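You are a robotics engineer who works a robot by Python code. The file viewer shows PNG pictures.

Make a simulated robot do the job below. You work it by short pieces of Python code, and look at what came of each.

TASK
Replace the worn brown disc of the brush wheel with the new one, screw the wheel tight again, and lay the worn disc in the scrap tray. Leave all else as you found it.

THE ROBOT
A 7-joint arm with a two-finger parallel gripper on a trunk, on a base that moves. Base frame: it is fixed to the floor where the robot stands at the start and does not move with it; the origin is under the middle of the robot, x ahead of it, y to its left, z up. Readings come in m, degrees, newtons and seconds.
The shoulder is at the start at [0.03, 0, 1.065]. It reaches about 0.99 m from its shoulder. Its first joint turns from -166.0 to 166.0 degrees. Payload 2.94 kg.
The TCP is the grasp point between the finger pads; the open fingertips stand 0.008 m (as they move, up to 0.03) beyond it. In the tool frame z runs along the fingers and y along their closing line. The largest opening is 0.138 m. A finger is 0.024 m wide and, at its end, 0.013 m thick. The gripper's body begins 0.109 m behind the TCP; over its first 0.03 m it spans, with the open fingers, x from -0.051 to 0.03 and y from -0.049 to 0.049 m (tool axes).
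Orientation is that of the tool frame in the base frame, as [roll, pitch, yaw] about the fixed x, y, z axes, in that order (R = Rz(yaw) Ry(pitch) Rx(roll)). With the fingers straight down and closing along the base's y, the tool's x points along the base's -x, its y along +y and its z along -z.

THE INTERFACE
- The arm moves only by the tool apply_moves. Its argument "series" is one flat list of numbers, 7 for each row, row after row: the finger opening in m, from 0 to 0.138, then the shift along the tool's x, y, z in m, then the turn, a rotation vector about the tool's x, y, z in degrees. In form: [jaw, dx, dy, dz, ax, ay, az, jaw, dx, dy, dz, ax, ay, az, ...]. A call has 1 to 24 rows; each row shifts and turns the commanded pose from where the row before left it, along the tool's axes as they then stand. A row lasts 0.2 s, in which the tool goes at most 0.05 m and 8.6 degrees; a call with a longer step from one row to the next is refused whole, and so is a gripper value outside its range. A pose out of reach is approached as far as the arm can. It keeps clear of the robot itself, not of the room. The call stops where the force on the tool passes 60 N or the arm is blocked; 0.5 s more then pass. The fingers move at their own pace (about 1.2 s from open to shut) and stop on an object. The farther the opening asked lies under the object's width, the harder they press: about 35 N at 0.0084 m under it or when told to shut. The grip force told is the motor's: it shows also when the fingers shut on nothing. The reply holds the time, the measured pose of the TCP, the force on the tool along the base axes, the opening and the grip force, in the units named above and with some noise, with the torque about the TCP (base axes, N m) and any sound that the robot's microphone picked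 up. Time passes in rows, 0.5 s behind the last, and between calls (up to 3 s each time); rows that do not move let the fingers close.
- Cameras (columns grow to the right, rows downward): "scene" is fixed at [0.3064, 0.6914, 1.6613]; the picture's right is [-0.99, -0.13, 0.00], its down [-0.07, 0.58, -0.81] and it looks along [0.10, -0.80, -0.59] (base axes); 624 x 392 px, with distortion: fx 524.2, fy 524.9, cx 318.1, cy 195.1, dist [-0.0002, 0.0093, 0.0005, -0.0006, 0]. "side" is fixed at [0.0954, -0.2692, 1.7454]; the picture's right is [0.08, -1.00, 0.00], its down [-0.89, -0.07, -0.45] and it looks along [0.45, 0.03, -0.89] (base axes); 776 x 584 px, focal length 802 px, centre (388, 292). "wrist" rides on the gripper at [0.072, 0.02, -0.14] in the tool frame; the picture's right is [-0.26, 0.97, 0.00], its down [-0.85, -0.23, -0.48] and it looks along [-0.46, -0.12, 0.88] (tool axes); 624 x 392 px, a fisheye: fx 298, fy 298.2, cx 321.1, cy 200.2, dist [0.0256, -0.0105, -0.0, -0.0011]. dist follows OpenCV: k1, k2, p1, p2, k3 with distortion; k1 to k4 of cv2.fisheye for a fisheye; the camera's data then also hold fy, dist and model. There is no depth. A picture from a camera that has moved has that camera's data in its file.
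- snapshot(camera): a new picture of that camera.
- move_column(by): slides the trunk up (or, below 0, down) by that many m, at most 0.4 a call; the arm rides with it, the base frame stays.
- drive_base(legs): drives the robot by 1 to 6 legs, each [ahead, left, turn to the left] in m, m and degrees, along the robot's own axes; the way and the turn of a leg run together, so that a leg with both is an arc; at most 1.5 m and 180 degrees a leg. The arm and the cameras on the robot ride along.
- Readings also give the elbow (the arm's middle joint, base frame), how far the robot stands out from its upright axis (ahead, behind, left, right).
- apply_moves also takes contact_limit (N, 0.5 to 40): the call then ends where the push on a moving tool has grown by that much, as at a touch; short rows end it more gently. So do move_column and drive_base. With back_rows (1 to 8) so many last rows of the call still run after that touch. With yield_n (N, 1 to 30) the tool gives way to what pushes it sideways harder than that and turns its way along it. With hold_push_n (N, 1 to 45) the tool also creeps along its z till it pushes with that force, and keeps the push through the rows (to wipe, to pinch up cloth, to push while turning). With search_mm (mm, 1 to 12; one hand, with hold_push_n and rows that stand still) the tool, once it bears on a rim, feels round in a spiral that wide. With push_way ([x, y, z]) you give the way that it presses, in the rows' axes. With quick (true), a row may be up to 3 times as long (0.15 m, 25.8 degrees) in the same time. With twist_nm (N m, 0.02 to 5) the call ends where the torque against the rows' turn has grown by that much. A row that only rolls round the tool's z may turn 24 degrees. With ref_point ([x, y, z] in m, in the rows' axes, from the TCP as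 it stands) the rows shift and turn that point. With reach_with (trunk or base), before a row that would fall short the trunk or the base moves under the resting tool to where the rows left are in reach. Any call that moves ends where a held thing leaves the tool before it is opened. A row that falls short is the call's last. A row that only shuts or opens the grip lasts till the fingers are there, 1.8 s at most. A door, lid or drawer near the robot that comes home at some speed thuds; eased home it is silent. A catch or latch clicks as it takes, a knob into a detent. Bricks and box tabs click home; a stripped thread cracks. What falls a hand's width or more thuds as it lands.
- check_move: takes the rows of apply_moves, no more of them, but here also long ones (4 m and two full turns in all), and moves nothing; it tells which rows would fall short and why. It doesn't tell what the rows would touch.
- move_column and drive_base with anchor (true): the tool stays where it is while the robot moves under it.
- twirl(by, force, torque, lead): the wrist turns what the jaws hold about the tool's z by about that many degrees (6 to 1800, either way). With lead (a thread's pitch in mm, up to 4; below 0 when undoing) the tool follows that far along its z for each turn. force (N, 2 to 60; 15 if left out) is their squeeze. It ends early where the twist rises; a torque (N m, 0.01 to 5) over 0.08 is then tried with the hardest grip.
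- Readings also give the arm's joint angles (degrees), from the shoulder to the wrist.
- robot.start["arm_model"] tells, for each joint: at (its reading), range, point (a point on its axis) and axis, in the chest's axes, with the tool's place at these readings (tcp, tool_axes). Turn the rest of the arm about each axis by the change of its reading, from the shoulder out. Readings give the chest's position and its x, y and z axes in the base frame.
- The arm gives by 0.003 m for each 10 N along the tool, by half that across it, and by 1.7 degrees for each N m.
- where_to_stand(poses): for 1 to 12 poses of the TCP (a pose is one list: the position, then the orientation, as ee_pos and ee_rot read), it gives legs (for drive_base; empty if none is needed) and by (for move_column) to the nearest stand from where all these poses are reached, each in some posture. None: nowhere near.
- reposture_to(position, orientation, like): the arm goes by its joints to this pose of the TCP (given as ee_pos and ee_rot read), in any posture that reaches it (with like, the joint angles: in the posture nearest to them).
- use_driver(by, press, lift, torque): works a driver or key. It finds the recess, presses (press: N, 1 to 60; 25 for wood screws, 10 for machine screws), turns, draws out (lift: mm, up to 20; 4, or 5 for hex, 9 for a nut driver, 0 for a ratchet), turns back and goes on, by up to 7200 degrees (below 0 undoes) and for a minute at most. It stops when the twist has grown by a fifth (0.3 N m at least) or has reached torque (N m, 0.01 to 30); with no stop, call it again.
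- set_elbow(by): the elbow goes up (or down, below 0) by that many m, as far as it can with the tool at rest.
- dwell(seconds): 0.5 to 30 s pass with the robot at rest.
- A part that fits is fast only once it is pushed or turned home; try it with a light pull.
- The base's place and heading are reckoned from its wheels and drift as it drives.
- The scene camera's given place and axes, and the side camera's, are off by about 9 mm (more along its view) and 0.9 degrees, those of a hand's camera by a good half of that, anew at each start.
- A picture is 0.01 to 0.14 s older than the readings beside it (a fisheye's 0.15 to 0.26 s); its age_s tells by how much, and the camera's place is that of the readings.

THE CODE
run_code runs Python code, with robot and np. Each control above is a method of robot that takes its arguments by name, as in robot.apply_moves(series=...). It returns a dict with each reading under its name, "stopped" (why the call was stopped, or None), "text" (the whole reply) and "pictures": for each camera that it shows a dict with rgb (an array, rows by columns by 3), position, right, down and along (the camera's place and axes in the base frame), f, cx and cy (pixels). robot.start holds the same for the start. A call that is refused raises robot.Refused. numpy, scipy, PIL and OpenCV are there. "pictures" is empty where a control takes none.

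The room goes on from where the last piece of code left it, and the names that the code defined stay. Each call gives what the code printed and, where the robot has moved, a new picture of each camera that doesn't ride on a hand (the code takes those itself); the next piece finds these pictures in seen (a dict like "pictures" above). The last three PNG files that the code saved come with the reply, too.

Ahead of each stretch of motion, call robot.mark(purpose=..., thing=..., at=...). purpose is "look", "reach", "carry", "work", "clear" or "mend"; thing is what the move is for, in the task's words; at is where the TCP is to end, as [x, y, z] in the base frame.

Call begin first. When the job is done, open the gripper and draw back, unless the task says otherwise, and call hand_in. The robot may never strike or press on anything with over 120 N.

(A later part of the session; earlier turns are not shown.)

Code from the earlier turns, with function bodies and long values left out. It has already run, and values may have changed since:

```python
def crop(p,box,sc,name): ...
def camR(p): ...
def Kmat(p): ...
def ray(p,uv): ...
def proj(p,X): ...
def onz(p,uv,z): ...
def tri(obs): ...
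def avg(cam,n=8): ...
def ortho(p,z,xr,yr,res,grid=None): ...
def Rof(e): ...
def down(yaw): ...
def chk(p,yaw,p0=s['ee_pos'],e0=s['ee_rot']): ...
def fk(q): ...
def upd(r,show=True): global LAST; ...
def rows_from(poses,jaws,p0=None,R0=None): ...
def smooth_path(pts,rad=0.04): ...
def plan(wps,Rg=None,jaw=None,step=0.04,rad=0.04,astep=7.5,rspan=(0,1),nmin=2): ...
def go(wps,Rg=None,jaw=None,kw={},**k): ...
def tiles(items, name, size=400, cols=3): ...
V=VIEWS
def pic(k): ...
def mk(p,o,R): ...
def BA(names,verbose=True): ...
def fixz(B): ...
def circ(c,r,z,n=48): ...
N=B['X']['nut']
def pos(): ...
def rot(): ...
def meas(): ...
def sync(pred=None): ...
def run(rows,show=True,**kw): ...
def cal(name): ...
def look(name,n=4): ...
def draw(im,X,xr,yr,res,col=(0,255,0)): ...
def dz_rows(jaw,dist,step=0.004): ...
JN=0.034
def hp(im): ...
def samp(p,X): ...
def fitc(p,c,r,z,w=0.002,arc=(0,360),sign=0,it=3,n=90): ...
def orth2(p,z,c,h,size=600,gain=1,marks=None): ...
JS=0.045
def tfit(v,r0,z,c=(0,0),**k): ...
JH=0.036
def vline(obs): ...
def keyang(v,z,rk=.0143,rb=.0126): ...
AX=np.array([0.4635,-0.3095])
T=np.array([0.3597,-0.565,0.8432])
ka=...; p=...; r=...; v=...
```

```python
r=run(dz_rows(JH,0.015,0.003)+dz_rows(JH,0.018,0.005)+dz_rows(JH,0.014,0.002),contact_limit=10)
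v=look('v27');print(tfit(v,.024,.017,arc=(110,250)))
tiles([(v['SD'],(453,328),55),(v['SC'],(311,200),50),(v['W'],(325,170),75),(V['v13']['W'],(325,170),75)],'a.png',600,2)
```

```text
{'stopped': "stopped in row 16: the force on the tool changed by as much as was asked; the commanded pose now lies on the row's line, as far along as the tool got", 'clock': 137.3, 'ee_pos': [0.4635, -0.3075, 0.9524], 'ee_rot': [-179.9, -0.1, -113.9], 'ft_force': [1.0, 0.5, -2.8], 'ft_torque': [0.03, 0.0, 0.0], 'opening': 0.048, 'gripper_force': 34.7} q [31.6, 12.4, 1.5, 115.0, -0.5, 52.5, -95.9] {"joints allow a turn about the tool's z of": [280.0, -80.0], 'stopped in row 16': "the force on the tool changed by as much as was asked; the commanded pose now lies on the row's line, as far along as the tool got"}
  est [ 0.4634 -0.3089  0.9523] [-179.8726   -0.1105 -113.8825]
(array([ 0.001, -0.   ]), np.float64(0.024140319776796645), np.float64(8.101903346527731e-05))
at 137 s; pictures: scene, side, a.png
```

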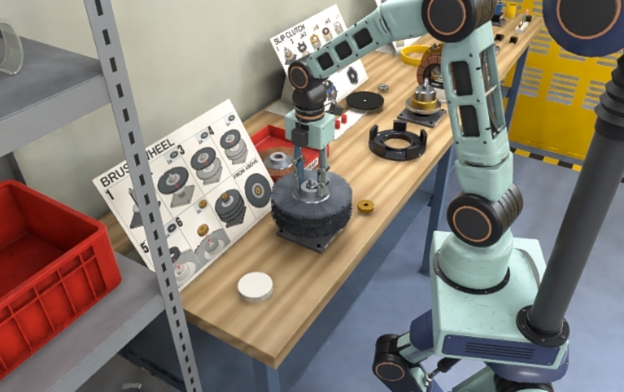

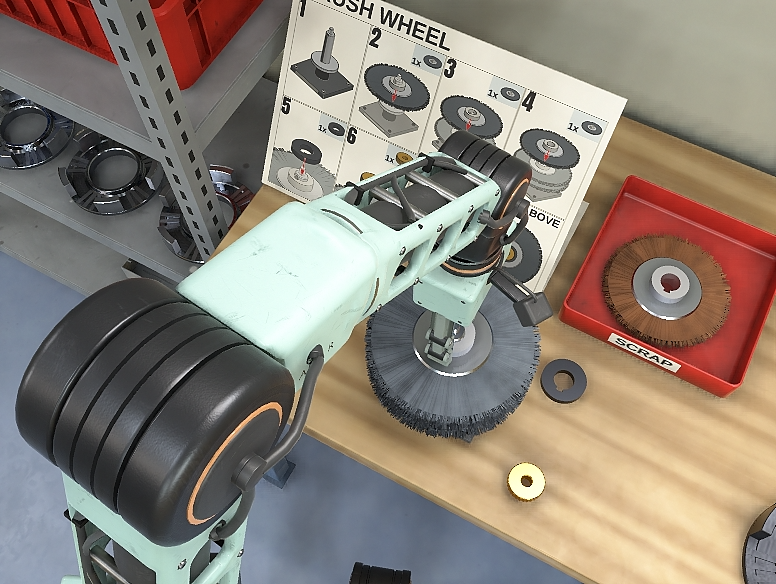

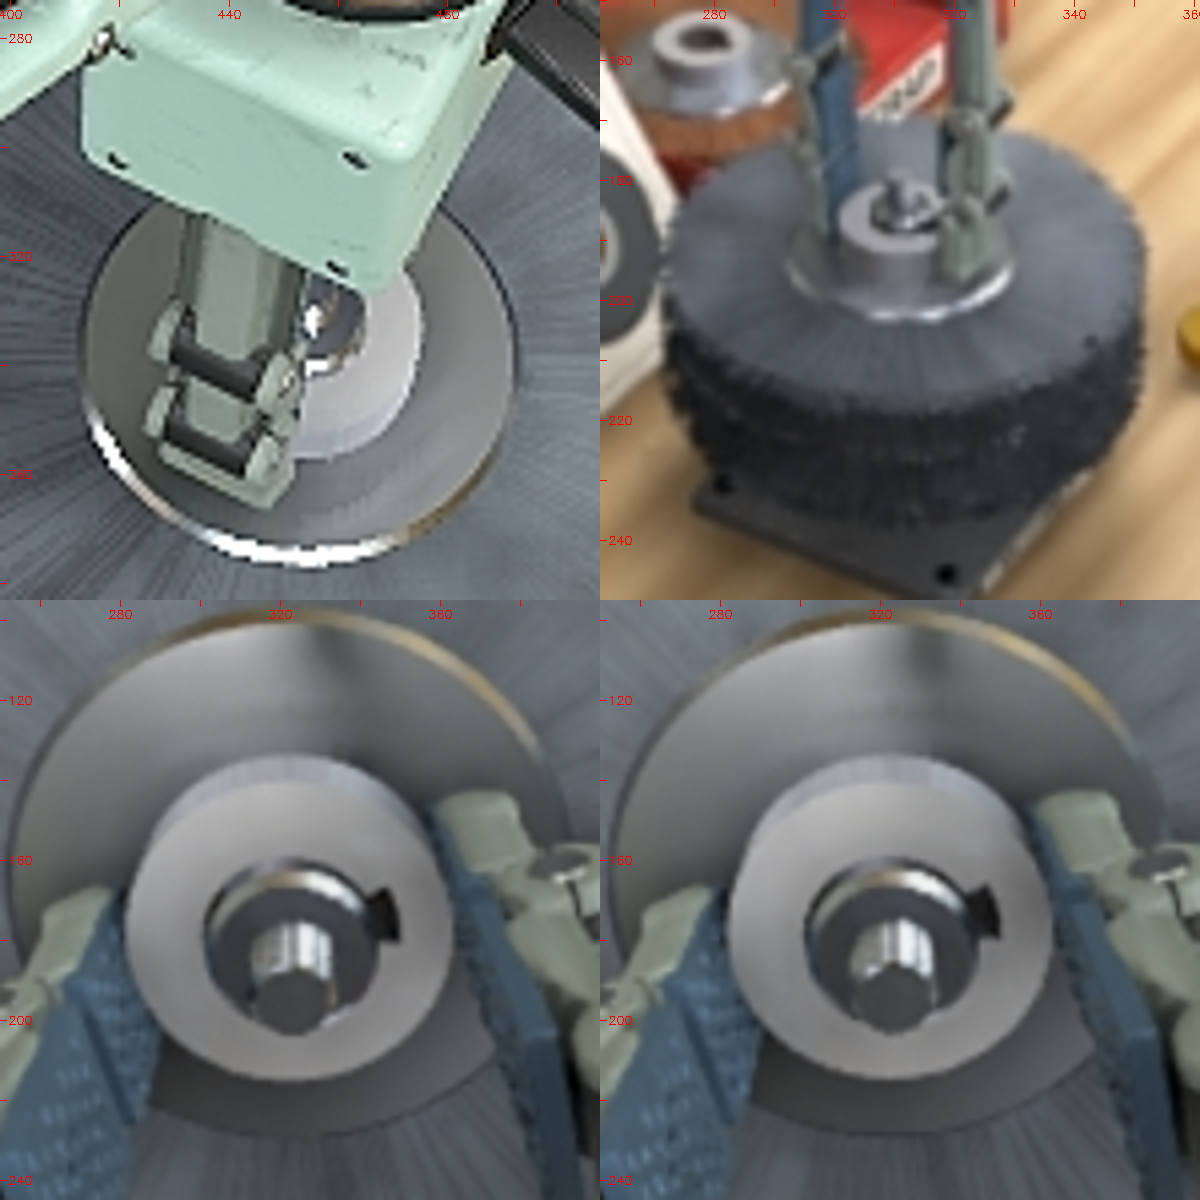

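```python
robot.mark(purpose='clear',thing='top grey disc of the brush wheel',at=[*AX,0.995])
run([[0.069,0,0,0,0,0,0]])
T=np.array([0.4648,-0.4563,0.8328])
robot.mark(purpose='reach',thing='spacer of the brush wheel',at=list(T))
p=pos()
r=go([[p[0],p[1],1.01],[T[0],T[1],0.995],T],down(246),0.069,rad=[0.02,0.03])
v=look('v28')
tiles([(v['SD'],(563,380),55),(V['v11']['W'],(325,170),75),(v['W'],(325,170),75),(v['W'],(325,180),35)],'a.png',600,2)
for z in (.020,.022,.024): print(z,tfit(v,.0275,z,w=.004,arc=(100,290)))
```

```text
{'stopped': None, 'clock': 138.2, 'ee_pos': [0.4636, -0.3075, 0.9524], 'ee_rot': [-179.9, -0.1, -113.9], 'ft_force': [-1.1, -0.2, -0.5], 'ft_torque': [-0.05, -0.03, -0.02], 'opening': 0.0694, 'gripper_force': 0.1} q [31.6, 12.5, 1.5, 114.9, -0.5, 52.5, -95.9] {'mean force': [-0.19, 0.21, -0.33], "joints allow a turn about the tool's z of": [280.0, -80.0]}
  est [ 0.4634 -0.3089  0.9523] [-179.8686   -0.1116 -113.883 ]
{'stopped': None, 'clock': 140.7, 'ee_pos': [0.467, -0.4566, 0.831], 'ee_rot': [-179.9, 0.0, -113.9], 'ft_force': [0.5, 0.0, -0.1], 'ft_torque': [-0.03, 0.0, 0.0], 'opening': 0.0694, 'gripper_force': 0.1} q [43.0, 36.0, -2.3, 101.0, 2.0, 43.0, -112.4] {"joints allow a turn about the tool's z of": [330.0, -110.0]}
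  est [ 0.4658 -0.4565  0.8326] [-179.9385    0.0166 -113.949 ]
0.02 (array([0.0016, 0.0011]), np.float64(0.02679452387747156), np.float64(7.886719251647308e-05))
0.022 (array([0.0007, 0.0009]), np.float64(0.027124345986121377), np.float64(8.22724761101977e-05))
0.024 (array([-0.0001,  0.0006]), np.float64(0.02745272965609912), np.float64(7.829681565301241e-05))
at 141 s; pictures: scene, side, a.png
```

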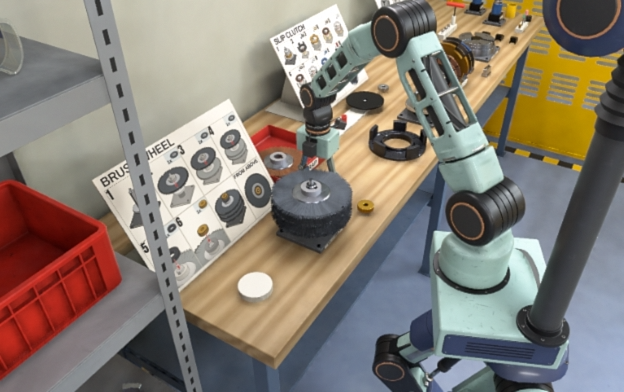

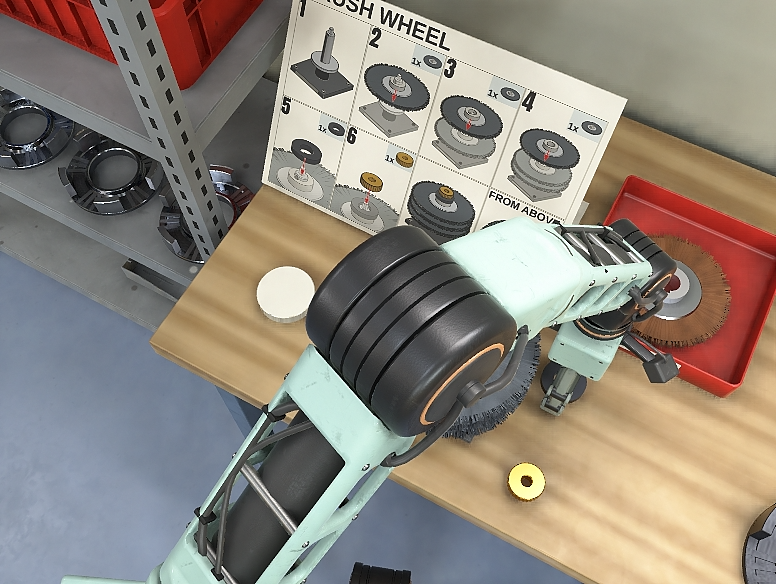

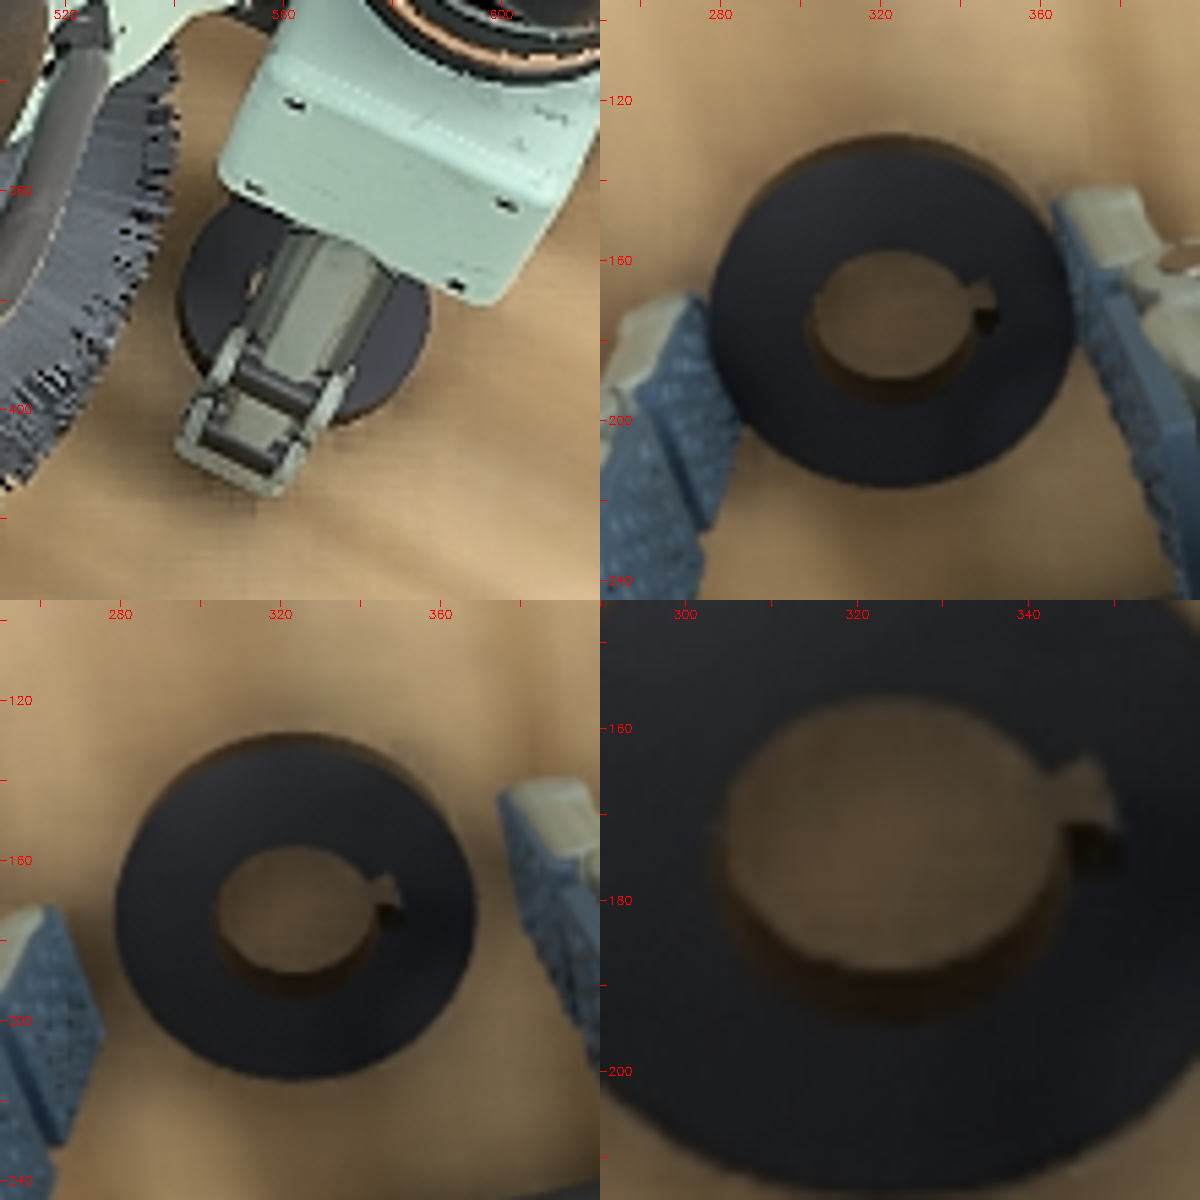

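```python
r=run([[JS,0,0,0,0,0,0]])
v=look('v29');c,rr,e=tfit(v,.0275,.023,w=.003,arc=(120,250));print(c,rr,e)
if 0.052<r['opening']<0.058 and np.linalg.norm(c)<.004:
    tgt=np.array([0.4633,-0.3098])-down(246).apply([*c,0])[:2]
    robot.mark(purpose='carry',thing='spacer of the brush wheel',at=[*tgt,0.967])
    p=pos()
    r=go([[p[0],p[1],1.005],[*tgt,1.015],[*tgt,0.980]],down(246),JS,rad=[0.035,0.015],step=0.035)
    v=look('v30');c,rr,e=tfit(v,.0275,.023,w=.003,arc=(120,250));print(c,rr,e)
    zs=v['mpos'][2]-0.9552
    Mt=np.vstack([circ(c,.0053,zs,24),circ(c,.0109,zs+.0135,36)])
    g=dict(v['W'],rgb=np.clip(v['W']['rgb']*2.2,0,255).astype(np.uint8))
    tiles([(v['SD'],(453,320),60),(v['W'],(322,175),75),(g,(324,175),30),(g,(324,175),30,proj(v['WT'],Mt))],'a.png',600,2)
```

```text
{'stopped': None, 'clock': 141.5, 'ee_pos': [0.4667, -0.4565, 0.8313], 'ee_rot': [-179.9, 0.0, -113.9], 'ft_force': [-0.4, -0.7, 0.0], 'ft_torque': [-0.01, 0.01, 0.0], 'opening': 0.0553, 'gripper_force': 34.3} q [43.0, 35.9, -2.3, 101.1, 2.0, 42.9, -112.4] {'mean force': [-0.44, 0.1, 0.61], "joints allow a turn about the tool's z of": [330.0, -110.0]}
  est [ 0.4662 -0.4565  0.8326] [-179.8984    0.0209 -113.9217]
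[-0.0005  0.    ] 0.027686940184129958 6.358693495075833e-05
{'stopped': None, 'clock': 144.5, 'ee_pos': [0.4634, -0.3088, 0.9806], 'ee_rot': [179.8, 0.2, -113.9], 'ft_force': [-0.7, 0.0, -1.5], 'ft_torque': [0.01, -0.03, 0.04], 'opening': 0.0553, 'gripper_force': 34.3} q [32.5, 10.4, 2.1, 112.5, -0.2, 57.3, -96.4] {"joints allow a turn about the tool's z of": [280.0, -80.0]}
  est [ 0.4631 -0.31    0.9803] [ 179.924     0.1317 -113.9689]
[-0.0007  0.0001] 0.02758682898275635 0.00010561666981543337
at 144 s; pictures: scene, side, a.png
```

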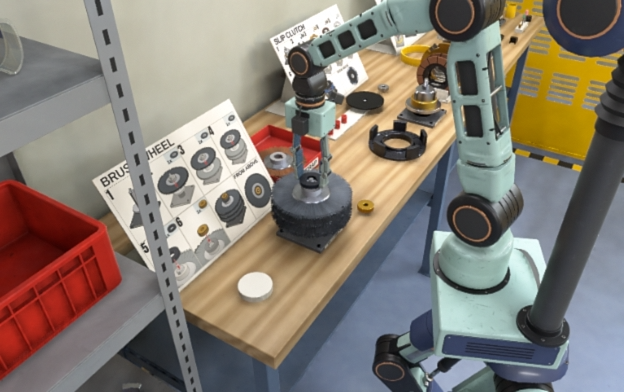

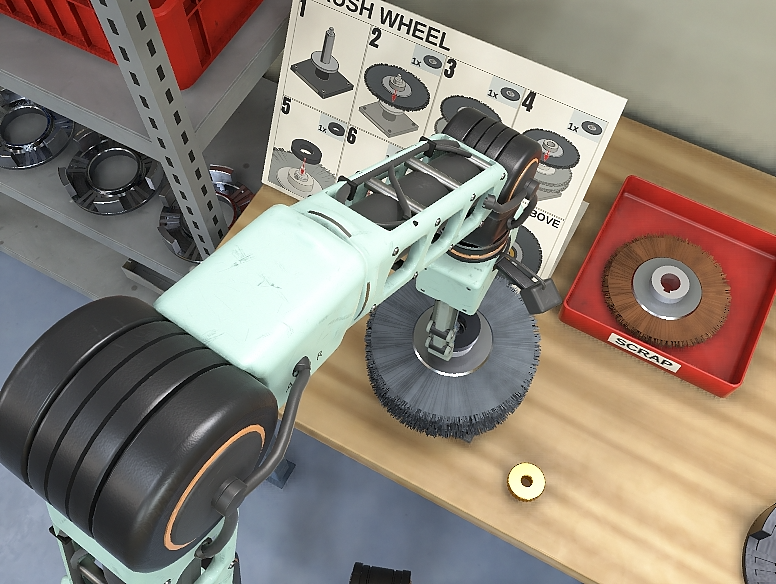

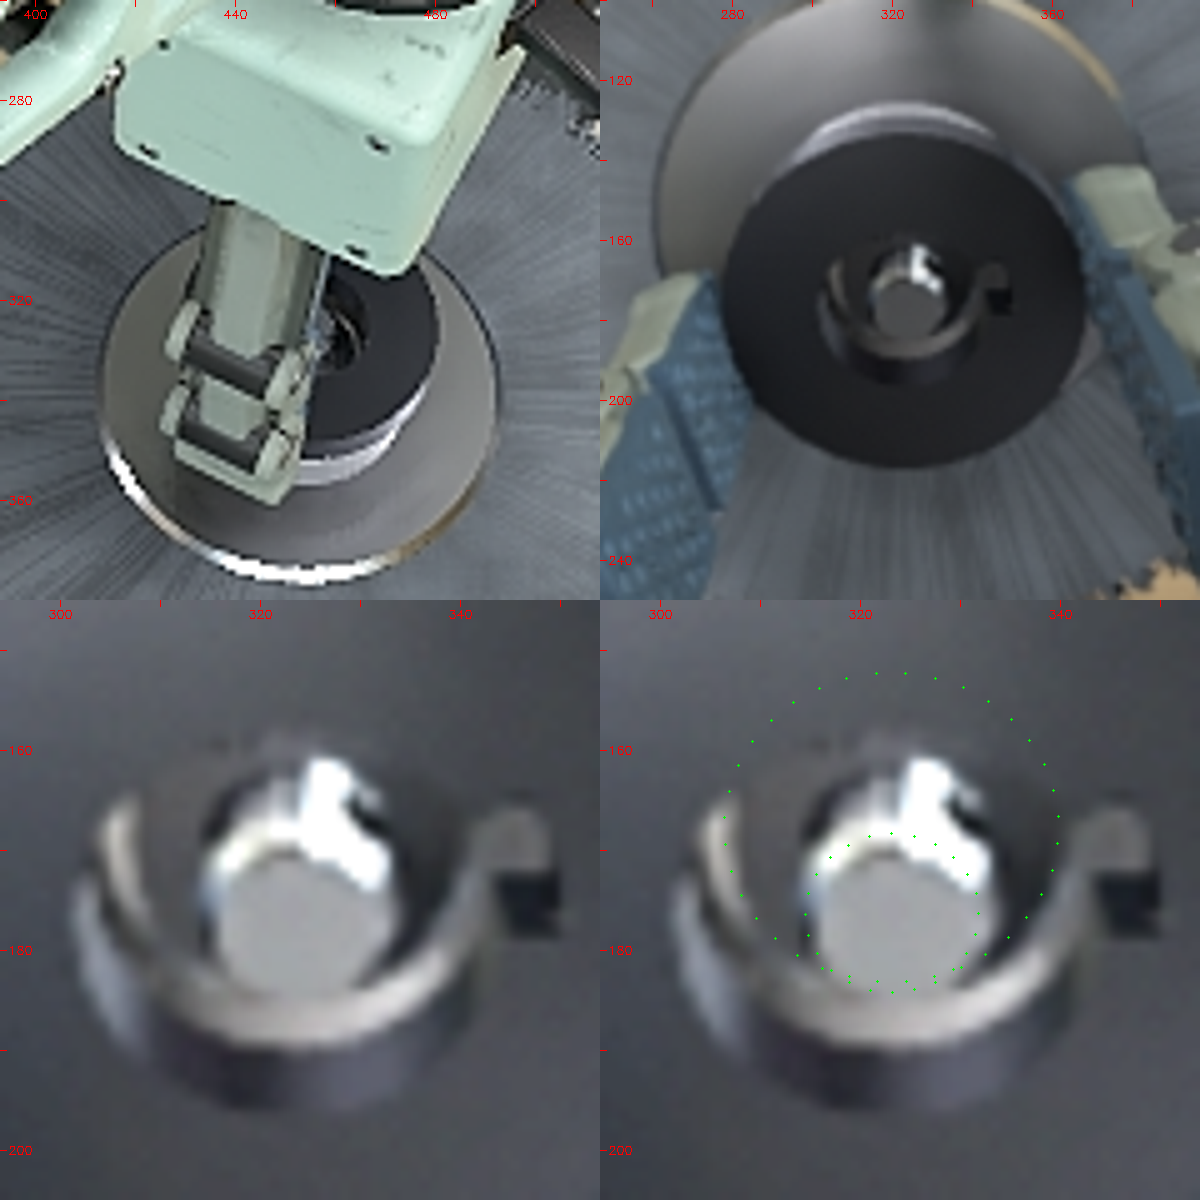

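```python
rows=np.array(dz_rows(JS,0.022,0.002));rows[0,1]+=-0.0005
r=run(rows,contact_limit=8)
v=look('v31')
tiles([(v['SC'],(311,180),24),(V['v9']['SC'],(311,180),24),(v['W'],(325,170),60),(V['v9']['W'],(325,170),60)],'a.png',600,2)
```

```text
{'stopped': "stopped in row 9: the force on the tool changed by as much as was asked; the commanded pose now lies on the row's line, as far along as the tool got", 'clock': 146.8, 'ee_pos': [0.4647, -0.3102, 0.9686], 'ee_rot': [179.9, 0.2, -113.9], 'ft_force': [0.6, 0.4, 0.4], 'ft_torque': [-0.02, -0.06, 0.0], 'opening': 0.0553, 'gripper_force': 34.2} q [32.4, 11.3, 2.0, 113.4, -0.3, 55.4, -96.3] {"joints allow a turn about the tool's z of": [280.0, -80.0], 'stopped in row 9': "the force on the tool changed by as much as was asked; the commanded pose now lies on the row's line, as far along as the tool got"}
  est [ 0.4643 -0.3101  0.969 ] [ 179.9529    0.2035 -113.8822]
at 147 s; pictures: scene, side, a.png
```

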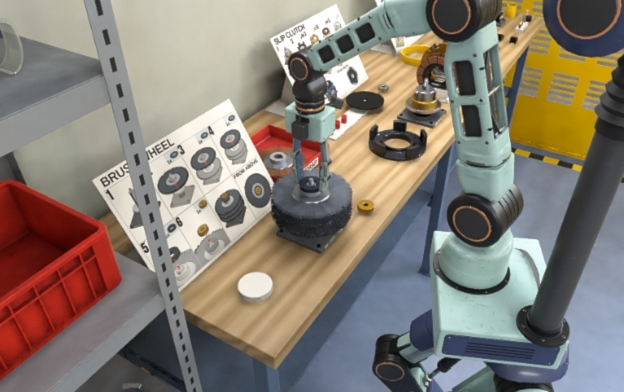

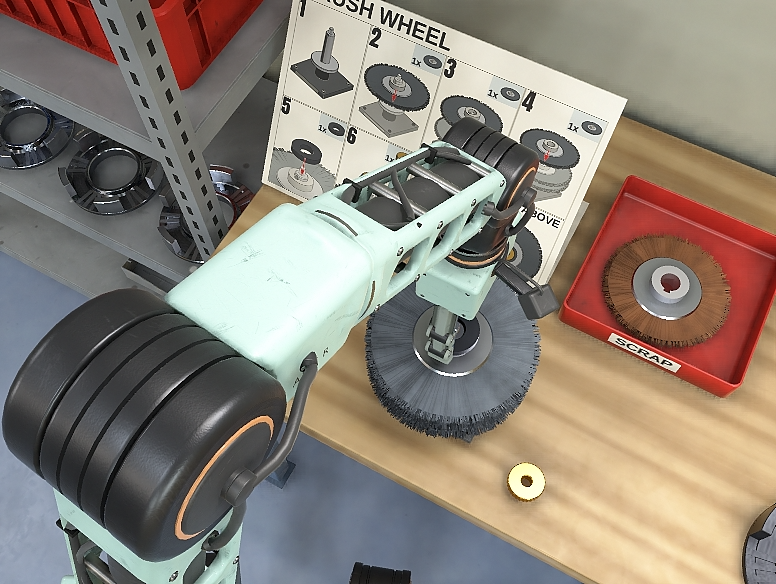

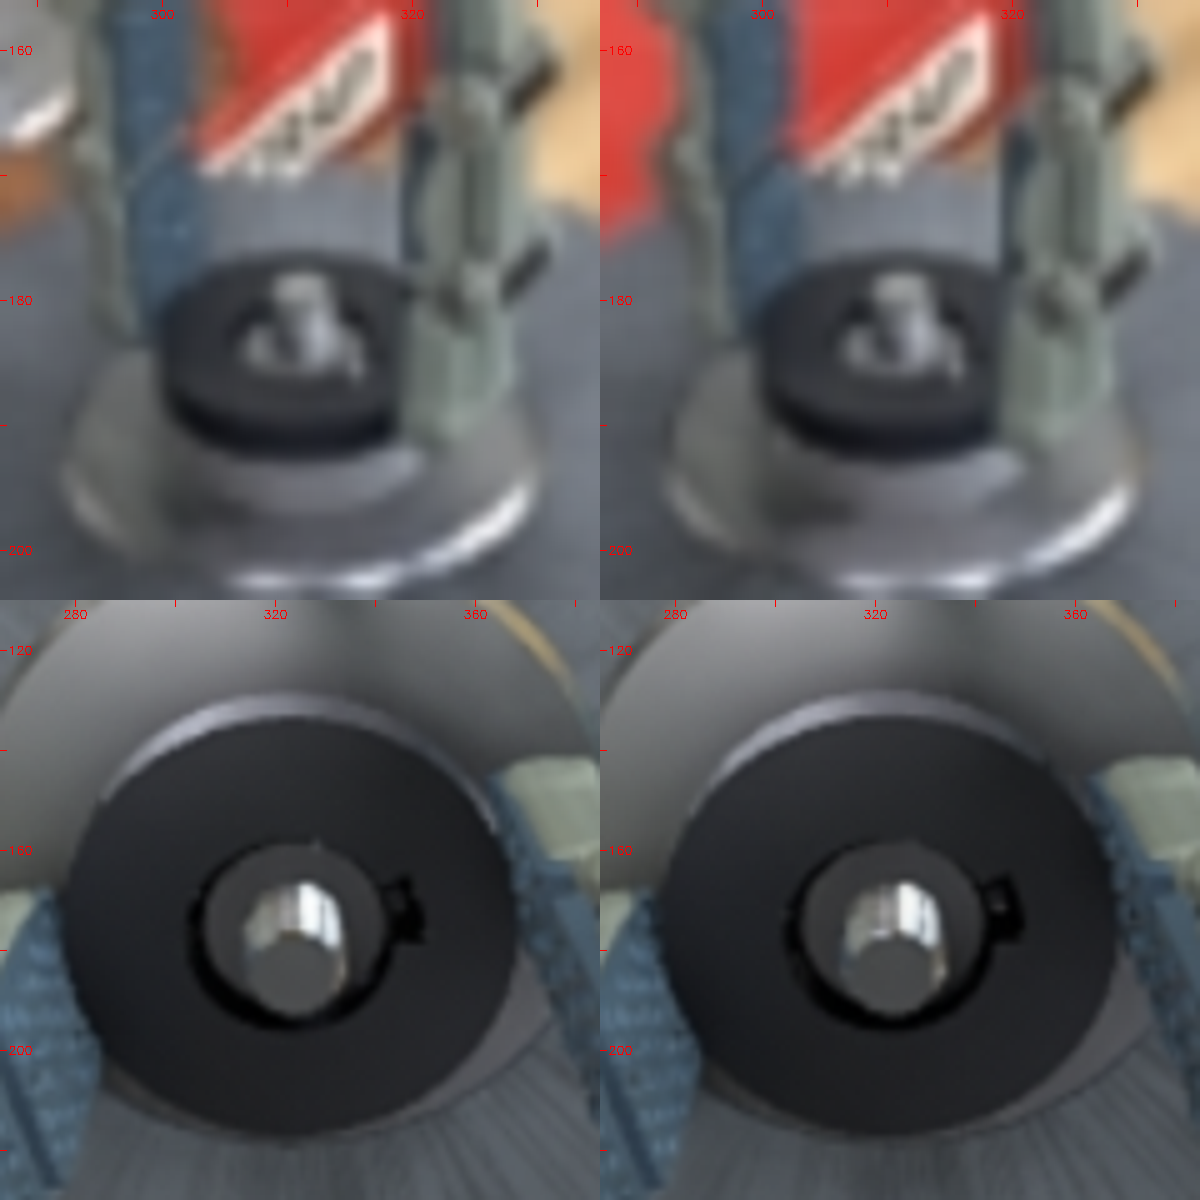

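```python
robot.mark(purpose='clear',thing='spacer of the brush wheel',at=[*AX,1.0])
run([[0.068,0,0,0,0,0,0]])
T=np.array([0.3342,-0.4092,0.8352])
robot.mark(purpose='reach',thing='nut of the brush wheel',at=list(T))
p=pos()
r=go([[p[0],p[1],1.01],[T[0],T[1],0.995],T],down(246),lambda u:0.068 if u<.25 else 0.060,rad=[0.02,0.04])
v=look('v32')
tiles([(v['SC'],(365,200),24),(V['v7']['W'],(325,175),50),(v['W'],(325,175),50),(v['W'],(325,180),20)],'a.png',600,2)
for z in (.015,.017,.019): print(z,tfit(v,.0215,z,w=.003,arc=(100,290)),tfit(v,.007,z,w=.003))
```

```text
{'stopped': None, 'clock': 147.5, 'ee_pos': [0.4631, -0.31, 0.9684], 'ee_rot': [179.9, 0.2, -113.9], 'ft_force': [-0.1, -0.6, -0.4], 'ft_torque': [-0.03, 0.02, -0.03], 'opening': 0.068, 'gripper_force': 0.1} q [32.4, 11.2, 2.0, 113.6, -0.3, 55.3, -96.4] {'mean force': [-0.12, 0.05, 0.15], "joints allow a turn about the tool's z of": [280.0, -80.0]}
  est [ 0.4634 -0.3105  0.9686] [ 179.9674    0.188  -113.9108]
{'stopped': None, 'clock': 150.0, 'ee_pos': [0.3347, -0.408, 0.8341], 'ee_rot': [179.6, -0.1, -114.0], 'ft_force': [0.5, 0.5, 0.5], 'ft_torque': [-0.01, 0.02, -0.01], 'opening': 0.0601, 'gripper_force': 0.0} q [47.5, 22.4, -6.9, 126.0, 4.8, 32.1, -124.1] {"joints allow a turn about the tool's z of": [350.0, -110.0]}
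  est [ 0.3346 -0.409   0.8347] [ 179.8655   -0.0264 -113.9806]
0.015 (array([ 0.0009, -0.0002]), np.float64(0.02019926570603663), np.float64(0.0002165040459447959)) (array([0.0023, 0.0003]), np.float64(0.006121758883711778), np.float64(0.00015515374860025806))
0.017 (array([ 0.    , -0.0004]), np.float64(0.02043638199344677), np.float64(0.00021215523891478238)) (array([0.0014, 0.0001]), np.float64(0.00620797614020619), np.float64(0.00015718686574990072))
0.019 (array([-0.0008, -0.0007]), np.float64(0.020737484400057203), np.float64(0.0002062255956313333)) (array([ 0.0005, -0.0002]), np.float64(0.006287056168165726), np.float64(0.00016539003226569366))
at 150 s; pictures: scene, side, a.png
```

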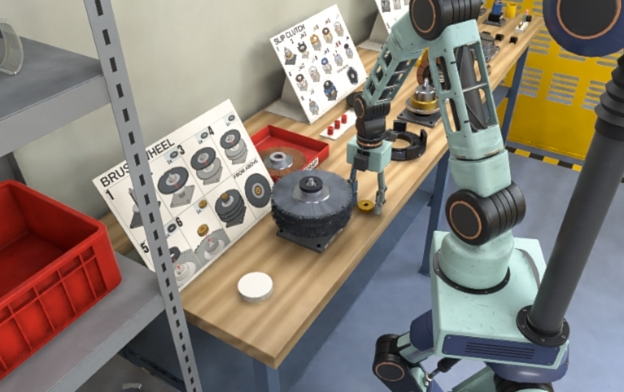

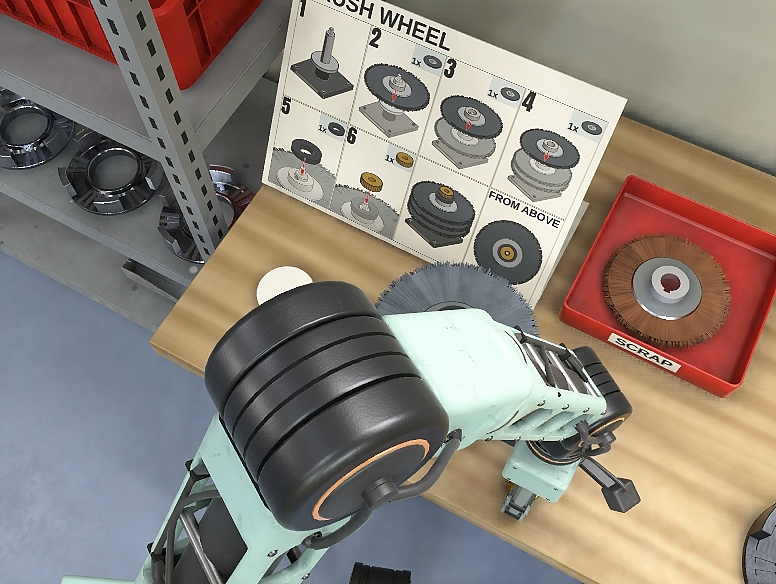

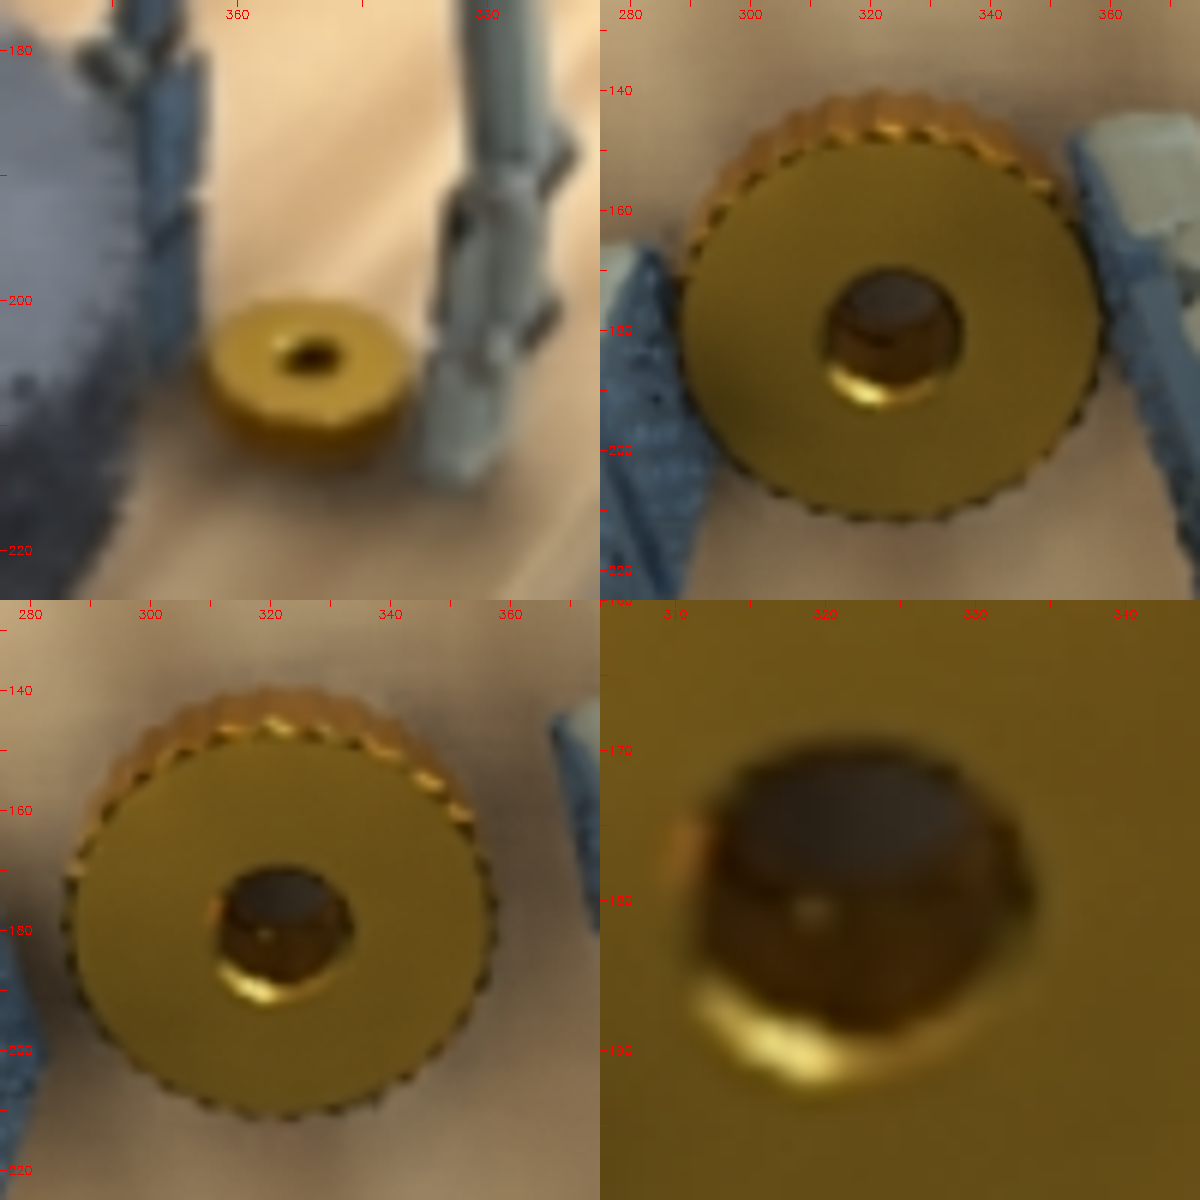

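```python
r=run([[JN,0,0,0,0,0,0]])
v=look('v33');c,rr,e=tfit(v,.0207,.018,w=.002,arc=(110,260));print(c,rr,e)
if 0.040<r['opening']<0.047 and np.linalg.norm(c)<.003:
    tgt=np.array([0.4634,-0.3097])-down(246).apply([*c,0])[:2]
    robot.mark(purpose='carry',thing='nut of the brush wheel',at=[*tgt,0.988])
    p=pos()
    r=go([[p[0],p[1],1.01],[*tgt,1.025],[*tgt,0.995]],down(246),JN,rad=[0.04,0.015],step=0.035)
    v=look('v34');c,rr,e=tfit(v,.0207,.018,w=.002,arc=(110,260));print(c,rr,e)
    zs=v['mpos'][2]-0.9552
    Mt=np.vstack([circ(c,.0053,zs,24),circ(c,.0207,.018,48),circ(c,.045,zs+.038,72),circ(c,.0275,zs+.020,72)])
    g=dict(v['W'],rgb=np.clip(v['W']['rgb']*1.8,0,255).astype(np.uint8))
    tiles([(v['SD'],(453,320),60),(v['W'],(322,160),75,proj(v['WT'],Mt)),(g,(323,177),20),(g,(323,177),20,proj(v['WT'],Mt))],'a.png',600,2)
    for k in ('v30','v31','v34'):
        w=V[k];print(k,w['mpos'],tfit(w,.045,w['mpos'][2]-.917,w=.002,arc=(-75,75)))
```

```text
{'stopped': None, 'clock': 150.8, 'ee_pos': [0.3327, -0.4076, 0.8347], 'ee_rot': [179.6, 0.0, -114.0], 'ft_force': [-0.3, 0.8, 0.2], 'ft_torque': [0.03, 0.04, 0.04], 'opening': 0.0435, 'gripper_force': 31.9} q [47.6, 22.3, -6.9, 126.1, 4.8, 32.1, -124.2] {'mean force': [-0.06, 0.04, 0.14], "joints allow a turn about the tool's z of": [350.0, -110.0]}
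  est [ 0.3336 -0.4087  0.8348] [ 179.8085   -0.0137 -113.9644]
[-0.0001  0.    ] 0.021352269158189153 0.00011983720426224538
{'stopped': None, 'clock': 153.8, 'ee_pos': [0.4644, -0.309, 0.9933], 'ee_rot': [180.0, -0.1, -113.9], 'ft_force': [-1.1, -0.1, -2.5], 'ft_torque': [0.0, 0.02, -0.02], 'opening': 0.0435, 'gripper_force': 31.5} q [31.8, 9.2, 1.7, 111.4, -0.4, 59.4, -96.1] {"joints allow a turn about the tool's z of": [270.0, -80.0]}
  est [ 0.4639 -0.3097  0.9946] [-179.9943   -0.0082 -113.9482]
[-0.0002  0.    ] 0.021304516012024703 0.00016665019253818587
v30 [ 0.4631 -0.3098  0.9807] (array([-0.0011,  0.0006]), np.float64(0.04509621716365741), np.float64(0.00018900796430495678))
v31 [ 0.4643 -0.3101  0.969 ] (array([-0.0014, -0.0001]), np.float64(0.04630977006107442), np.float64(0.00011228525978658477))
v34 [ 0.4644 -0.3096  0.9942] (array([-0.0024,  0.0009]), np.float64(0.04648534950043178), np.float64(0.00018297850144679065))
at 154 s; pictures: scene, side, a.png
```

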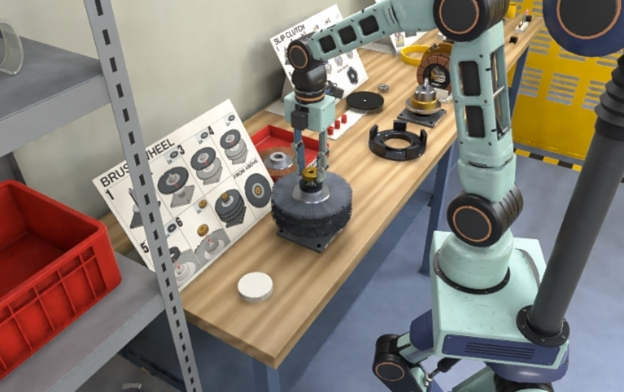

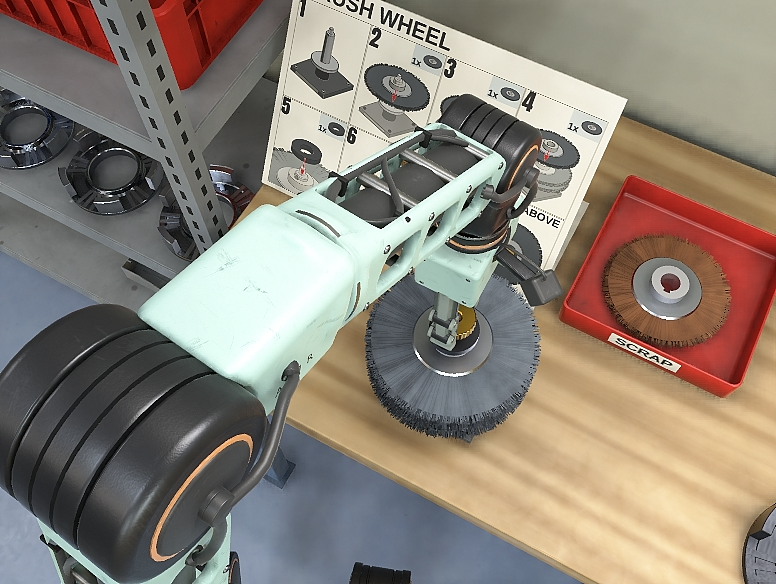

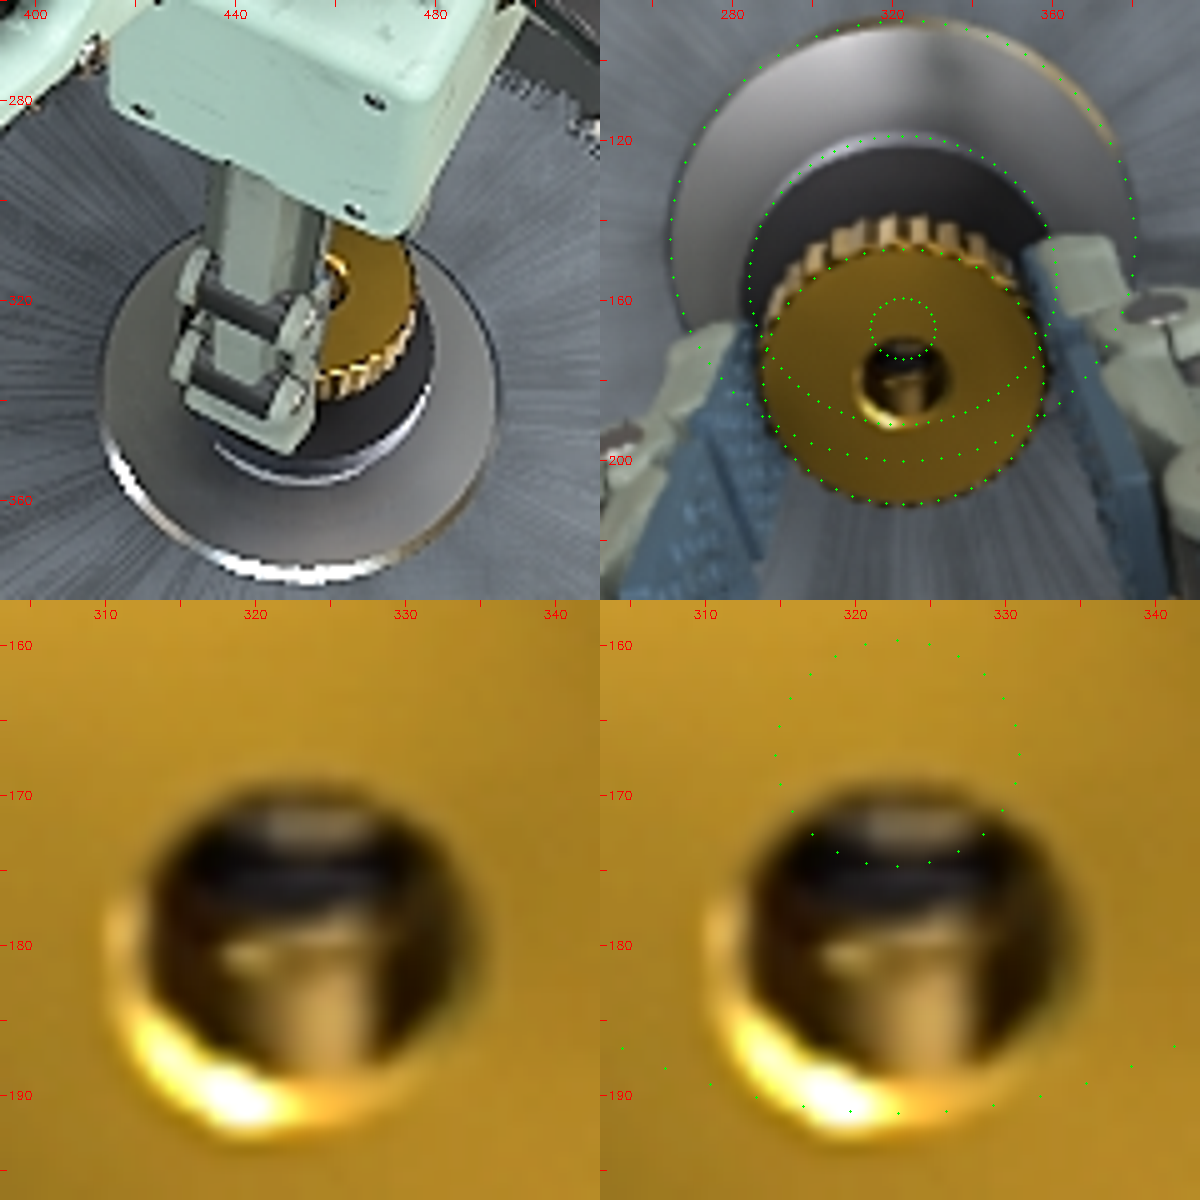

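```python
rows=np.array(dz_rows(JN,0.014,0.0015));rows[0,2]+=0.0004
r=run(rows,contact_limit=6)
v=look('v35');c,rr,e=tfit(v,.0207,.018,w=.002,arc=(110,260));print(c,rr,e)
zs=v['mpos'][2]-0.9552
Mt=np.vstack([circ(c,.0053,zs,24),circ(c,.0207,.018,48),circ(c,.045,zs+.038,72),circ(c,.0275,zs+.020,72)])
g=dict(v['W'],rgb=np.clip(v['W']['rgb']*1.8,0,255).astype(np.uint8))
tiles([(v['SC'],(311,180),24),(v['W'],(322,160),75,proj(v['WT'],Mt)),(g,(323,177),20),(g,(323,177),20,proj(v['WT'],Mt))],'a.png',600,2)
```

```text
{'stopped': "stopped in row 8: the force on the tool changed by as much as was asked; the commanded pose now lies on the row's line, as far along as the tool got", 'clock': 155.9, 'ee_pos': [0.4637, -0.308, 0.9872], 'ee_rot': [180.0, 0.0, -113.9], 'ft_force': [0.3, -0.2, -0.3], 'ft_torque': [0.04, 0.0, 0.03], 'opening': 0.0435, 'gripper_force': 32.2} q [31.8, 9.7, 1.6, 111.9, -0.4, 58.4, -96.1] {"joints allow a turn about the tool's z of": [270.0, -80.0], 'stopped in row 8': "the force on the tool changed by as much as was asked; the commanded pose now lies on the row's line, as far along as the tool got"}
  est [ 0.4634 -0.3096  0.9873] [-179.9363   -0.0188 -113.9055]
[-0.0002  0.    ] 0.02122591907647942 0.0001790452747224905
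at 156 s; pictures: scene, side, a.png
```

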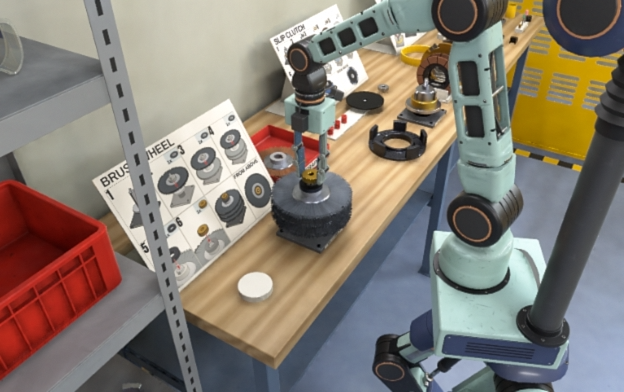

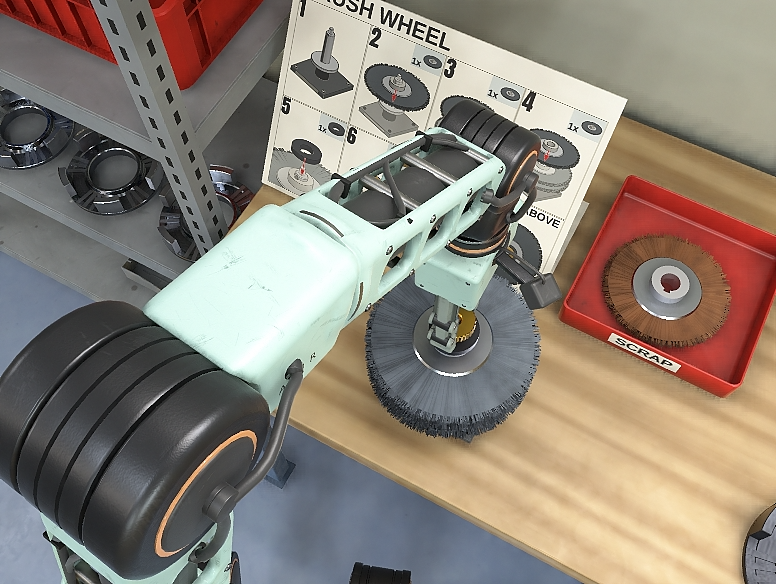

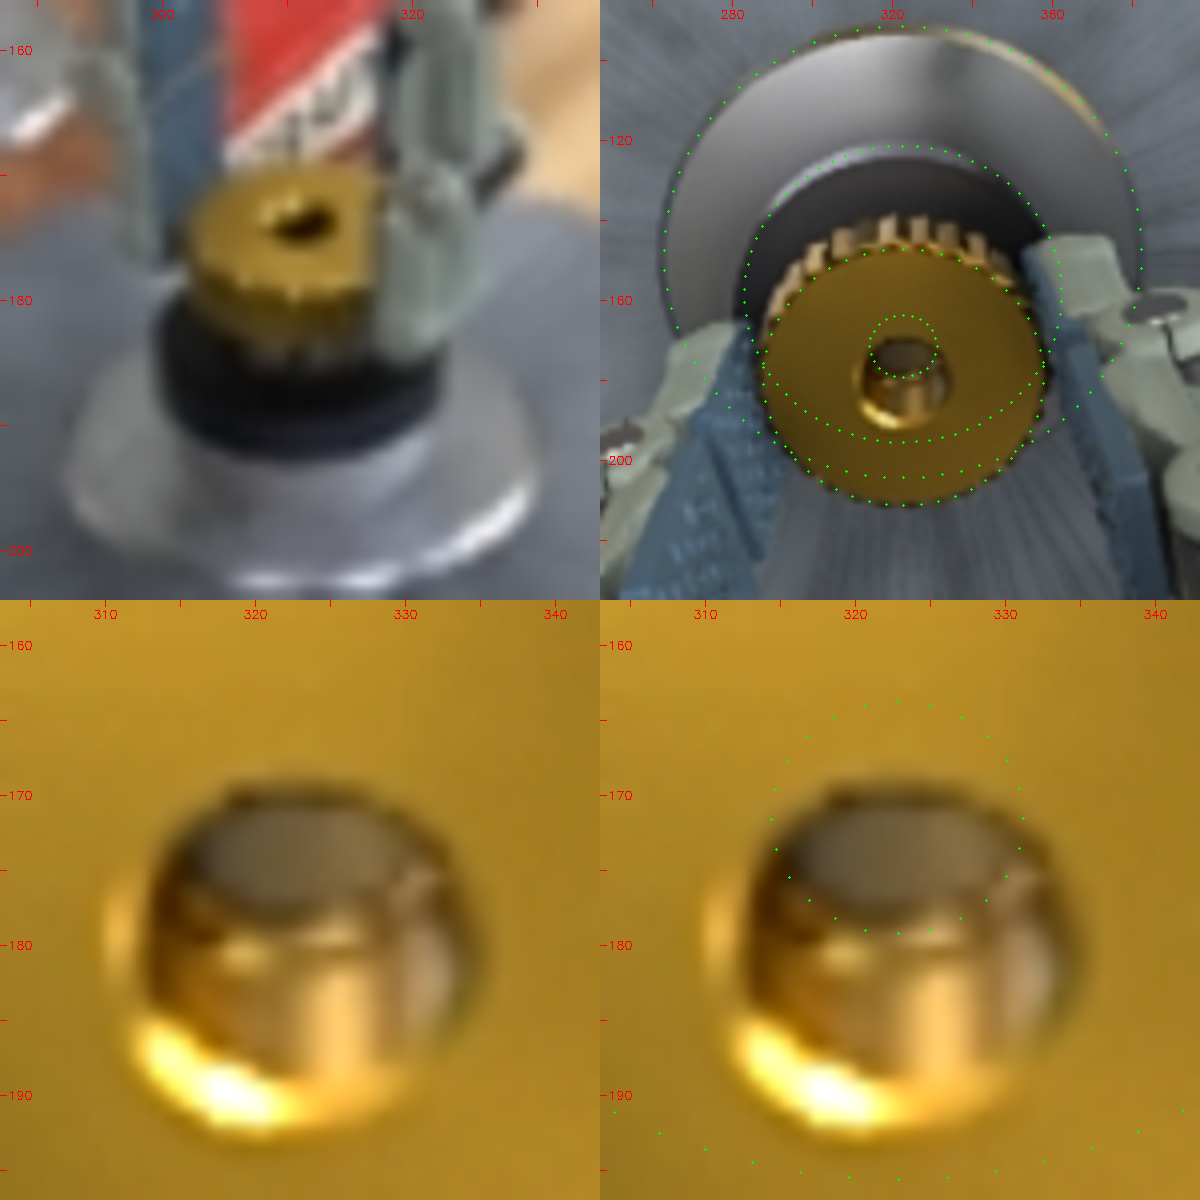

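```python
robot.mark(purpose='work',thing='nut of the brush wheel',at=[0.4634,-0.3096,0.981])
r=run([[JN,0,0,0,0,0,a] for a in (8,16,16,16,16,16,8)],hold_push_n=4,twist_nm=0.4);print(r['text'][-200:])
if not r['stopped']:
    r=upd(robot.twirl(by=1800,force=15,torque=0.3,lead=1.5));print(r['text']);sync()
v=look('v36')
z=N[2];M=np.vstack([circ(N,.0212,z-.001),circ(N,.0212,z-.014),circ(N,.0275,z-.028),circ(N,.045,z-.047,72),N])
tiles([(v['SD'],(453,328),55,proj(v['SD'],M)),(v['SC'],(311,180),24,proj(v['SC'],M)),(v['W'],(325,170),75,proj(v['W'],M)),(v['W'],(323,178),20)],'a.png',600,2)
print(pos(),rot().as_euler('xyz',degrees=True))
```

```text
{'stopped': None, 'clock': 157.7, 'ee_pos': [0.4636, -0.3098, 0.9881], 'ee_rot': [-180.0, 0.3, 149.9], 'ft_force': [2.5, -0.6, 1.9], 'ft_torque': [-0.02, -0.04, 0.05], 'opening': 0.0435, 'gripper_force': 31.7} q [23.0, 9.6, -8.3, 112.2, 1.7, 58.0, -1.8] {"joints allow a turn about the tool's z of": [180.0, -170.0]}
  est [ 0.4636 -0.3096  0.9885] [-179.9794    0.2739  149.8919]
t x, y, heading: [0.0784, -0.1006, 0.2]
stands out: [0.436, 0.283, 0.283, 0.283]
chest position: [0.0796, -0.1025, 1.0645]
chest axes: [[1.0, 0.0004, -0.0002], [-0.0004, 1.0, 0.0], [0.0002, 0.0, 1.0]]
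{'stopped': 'the twist at the wrist rose to the torque asked for', 'clock': 211.1, 'ee_pos': [0.4638, -0.3089, 0.9815], 'ee_rot': [-179.1, 0.1, 134.6], 'ft_force': [-0.5, -0.1, -0.1], 'ft_torque': [0.03, -0.01, 0.03], 'opening': 0.0648, 'gripper_force': 0.0} q [16.2, 10.6, -15.1, 112.4, 2.2, 57.5, 13.2] {'mean force': [0.05, 0.34, 0.05], 'fingers rolled': 1332.0, 'strokes': 10}
clock: 211.1
ee_pos: [0.4638, -0.3089, 0.9815]
ee_rot: [-179.1, 0.1, 134.6]
ft_force: [-0.5, -0.1, -0.1]
mean force: [0.05, 0.34, 0.05]
ft_torque: [0.03, -0.01, 0.03]
opening: 0.0648
gripper_force: 0.0
joint angles: [16.2, 10.6, -15.1, 112.4, 2.2, 57.5, 13.2]
elbow: [0.2028, -0.1374, 1.4159]
trunk travel left (down, up): [-0.285, 0.168]
robot x, y, heading: [0.0784, -0.1006, 0.2]
stands out: [0.441, 0.283, 0.283, 0.283]
chest position: [0.0794, -0.1024, 1.0645]
chest axes: [[1.0, 0.0004, 0.0], [-0.0004, 1.0, 0.0], [0.0, 0.0, 1.0]]
fingers rolled: 1332.0
strokes: 10
stopped: the twist at the wrist rose to the torque asked for
[ 0.4635 -0.3085  0.9817] [-179.0276    0.0959  134.5909]
at 211 s; pictures: scene, side, a.png
```

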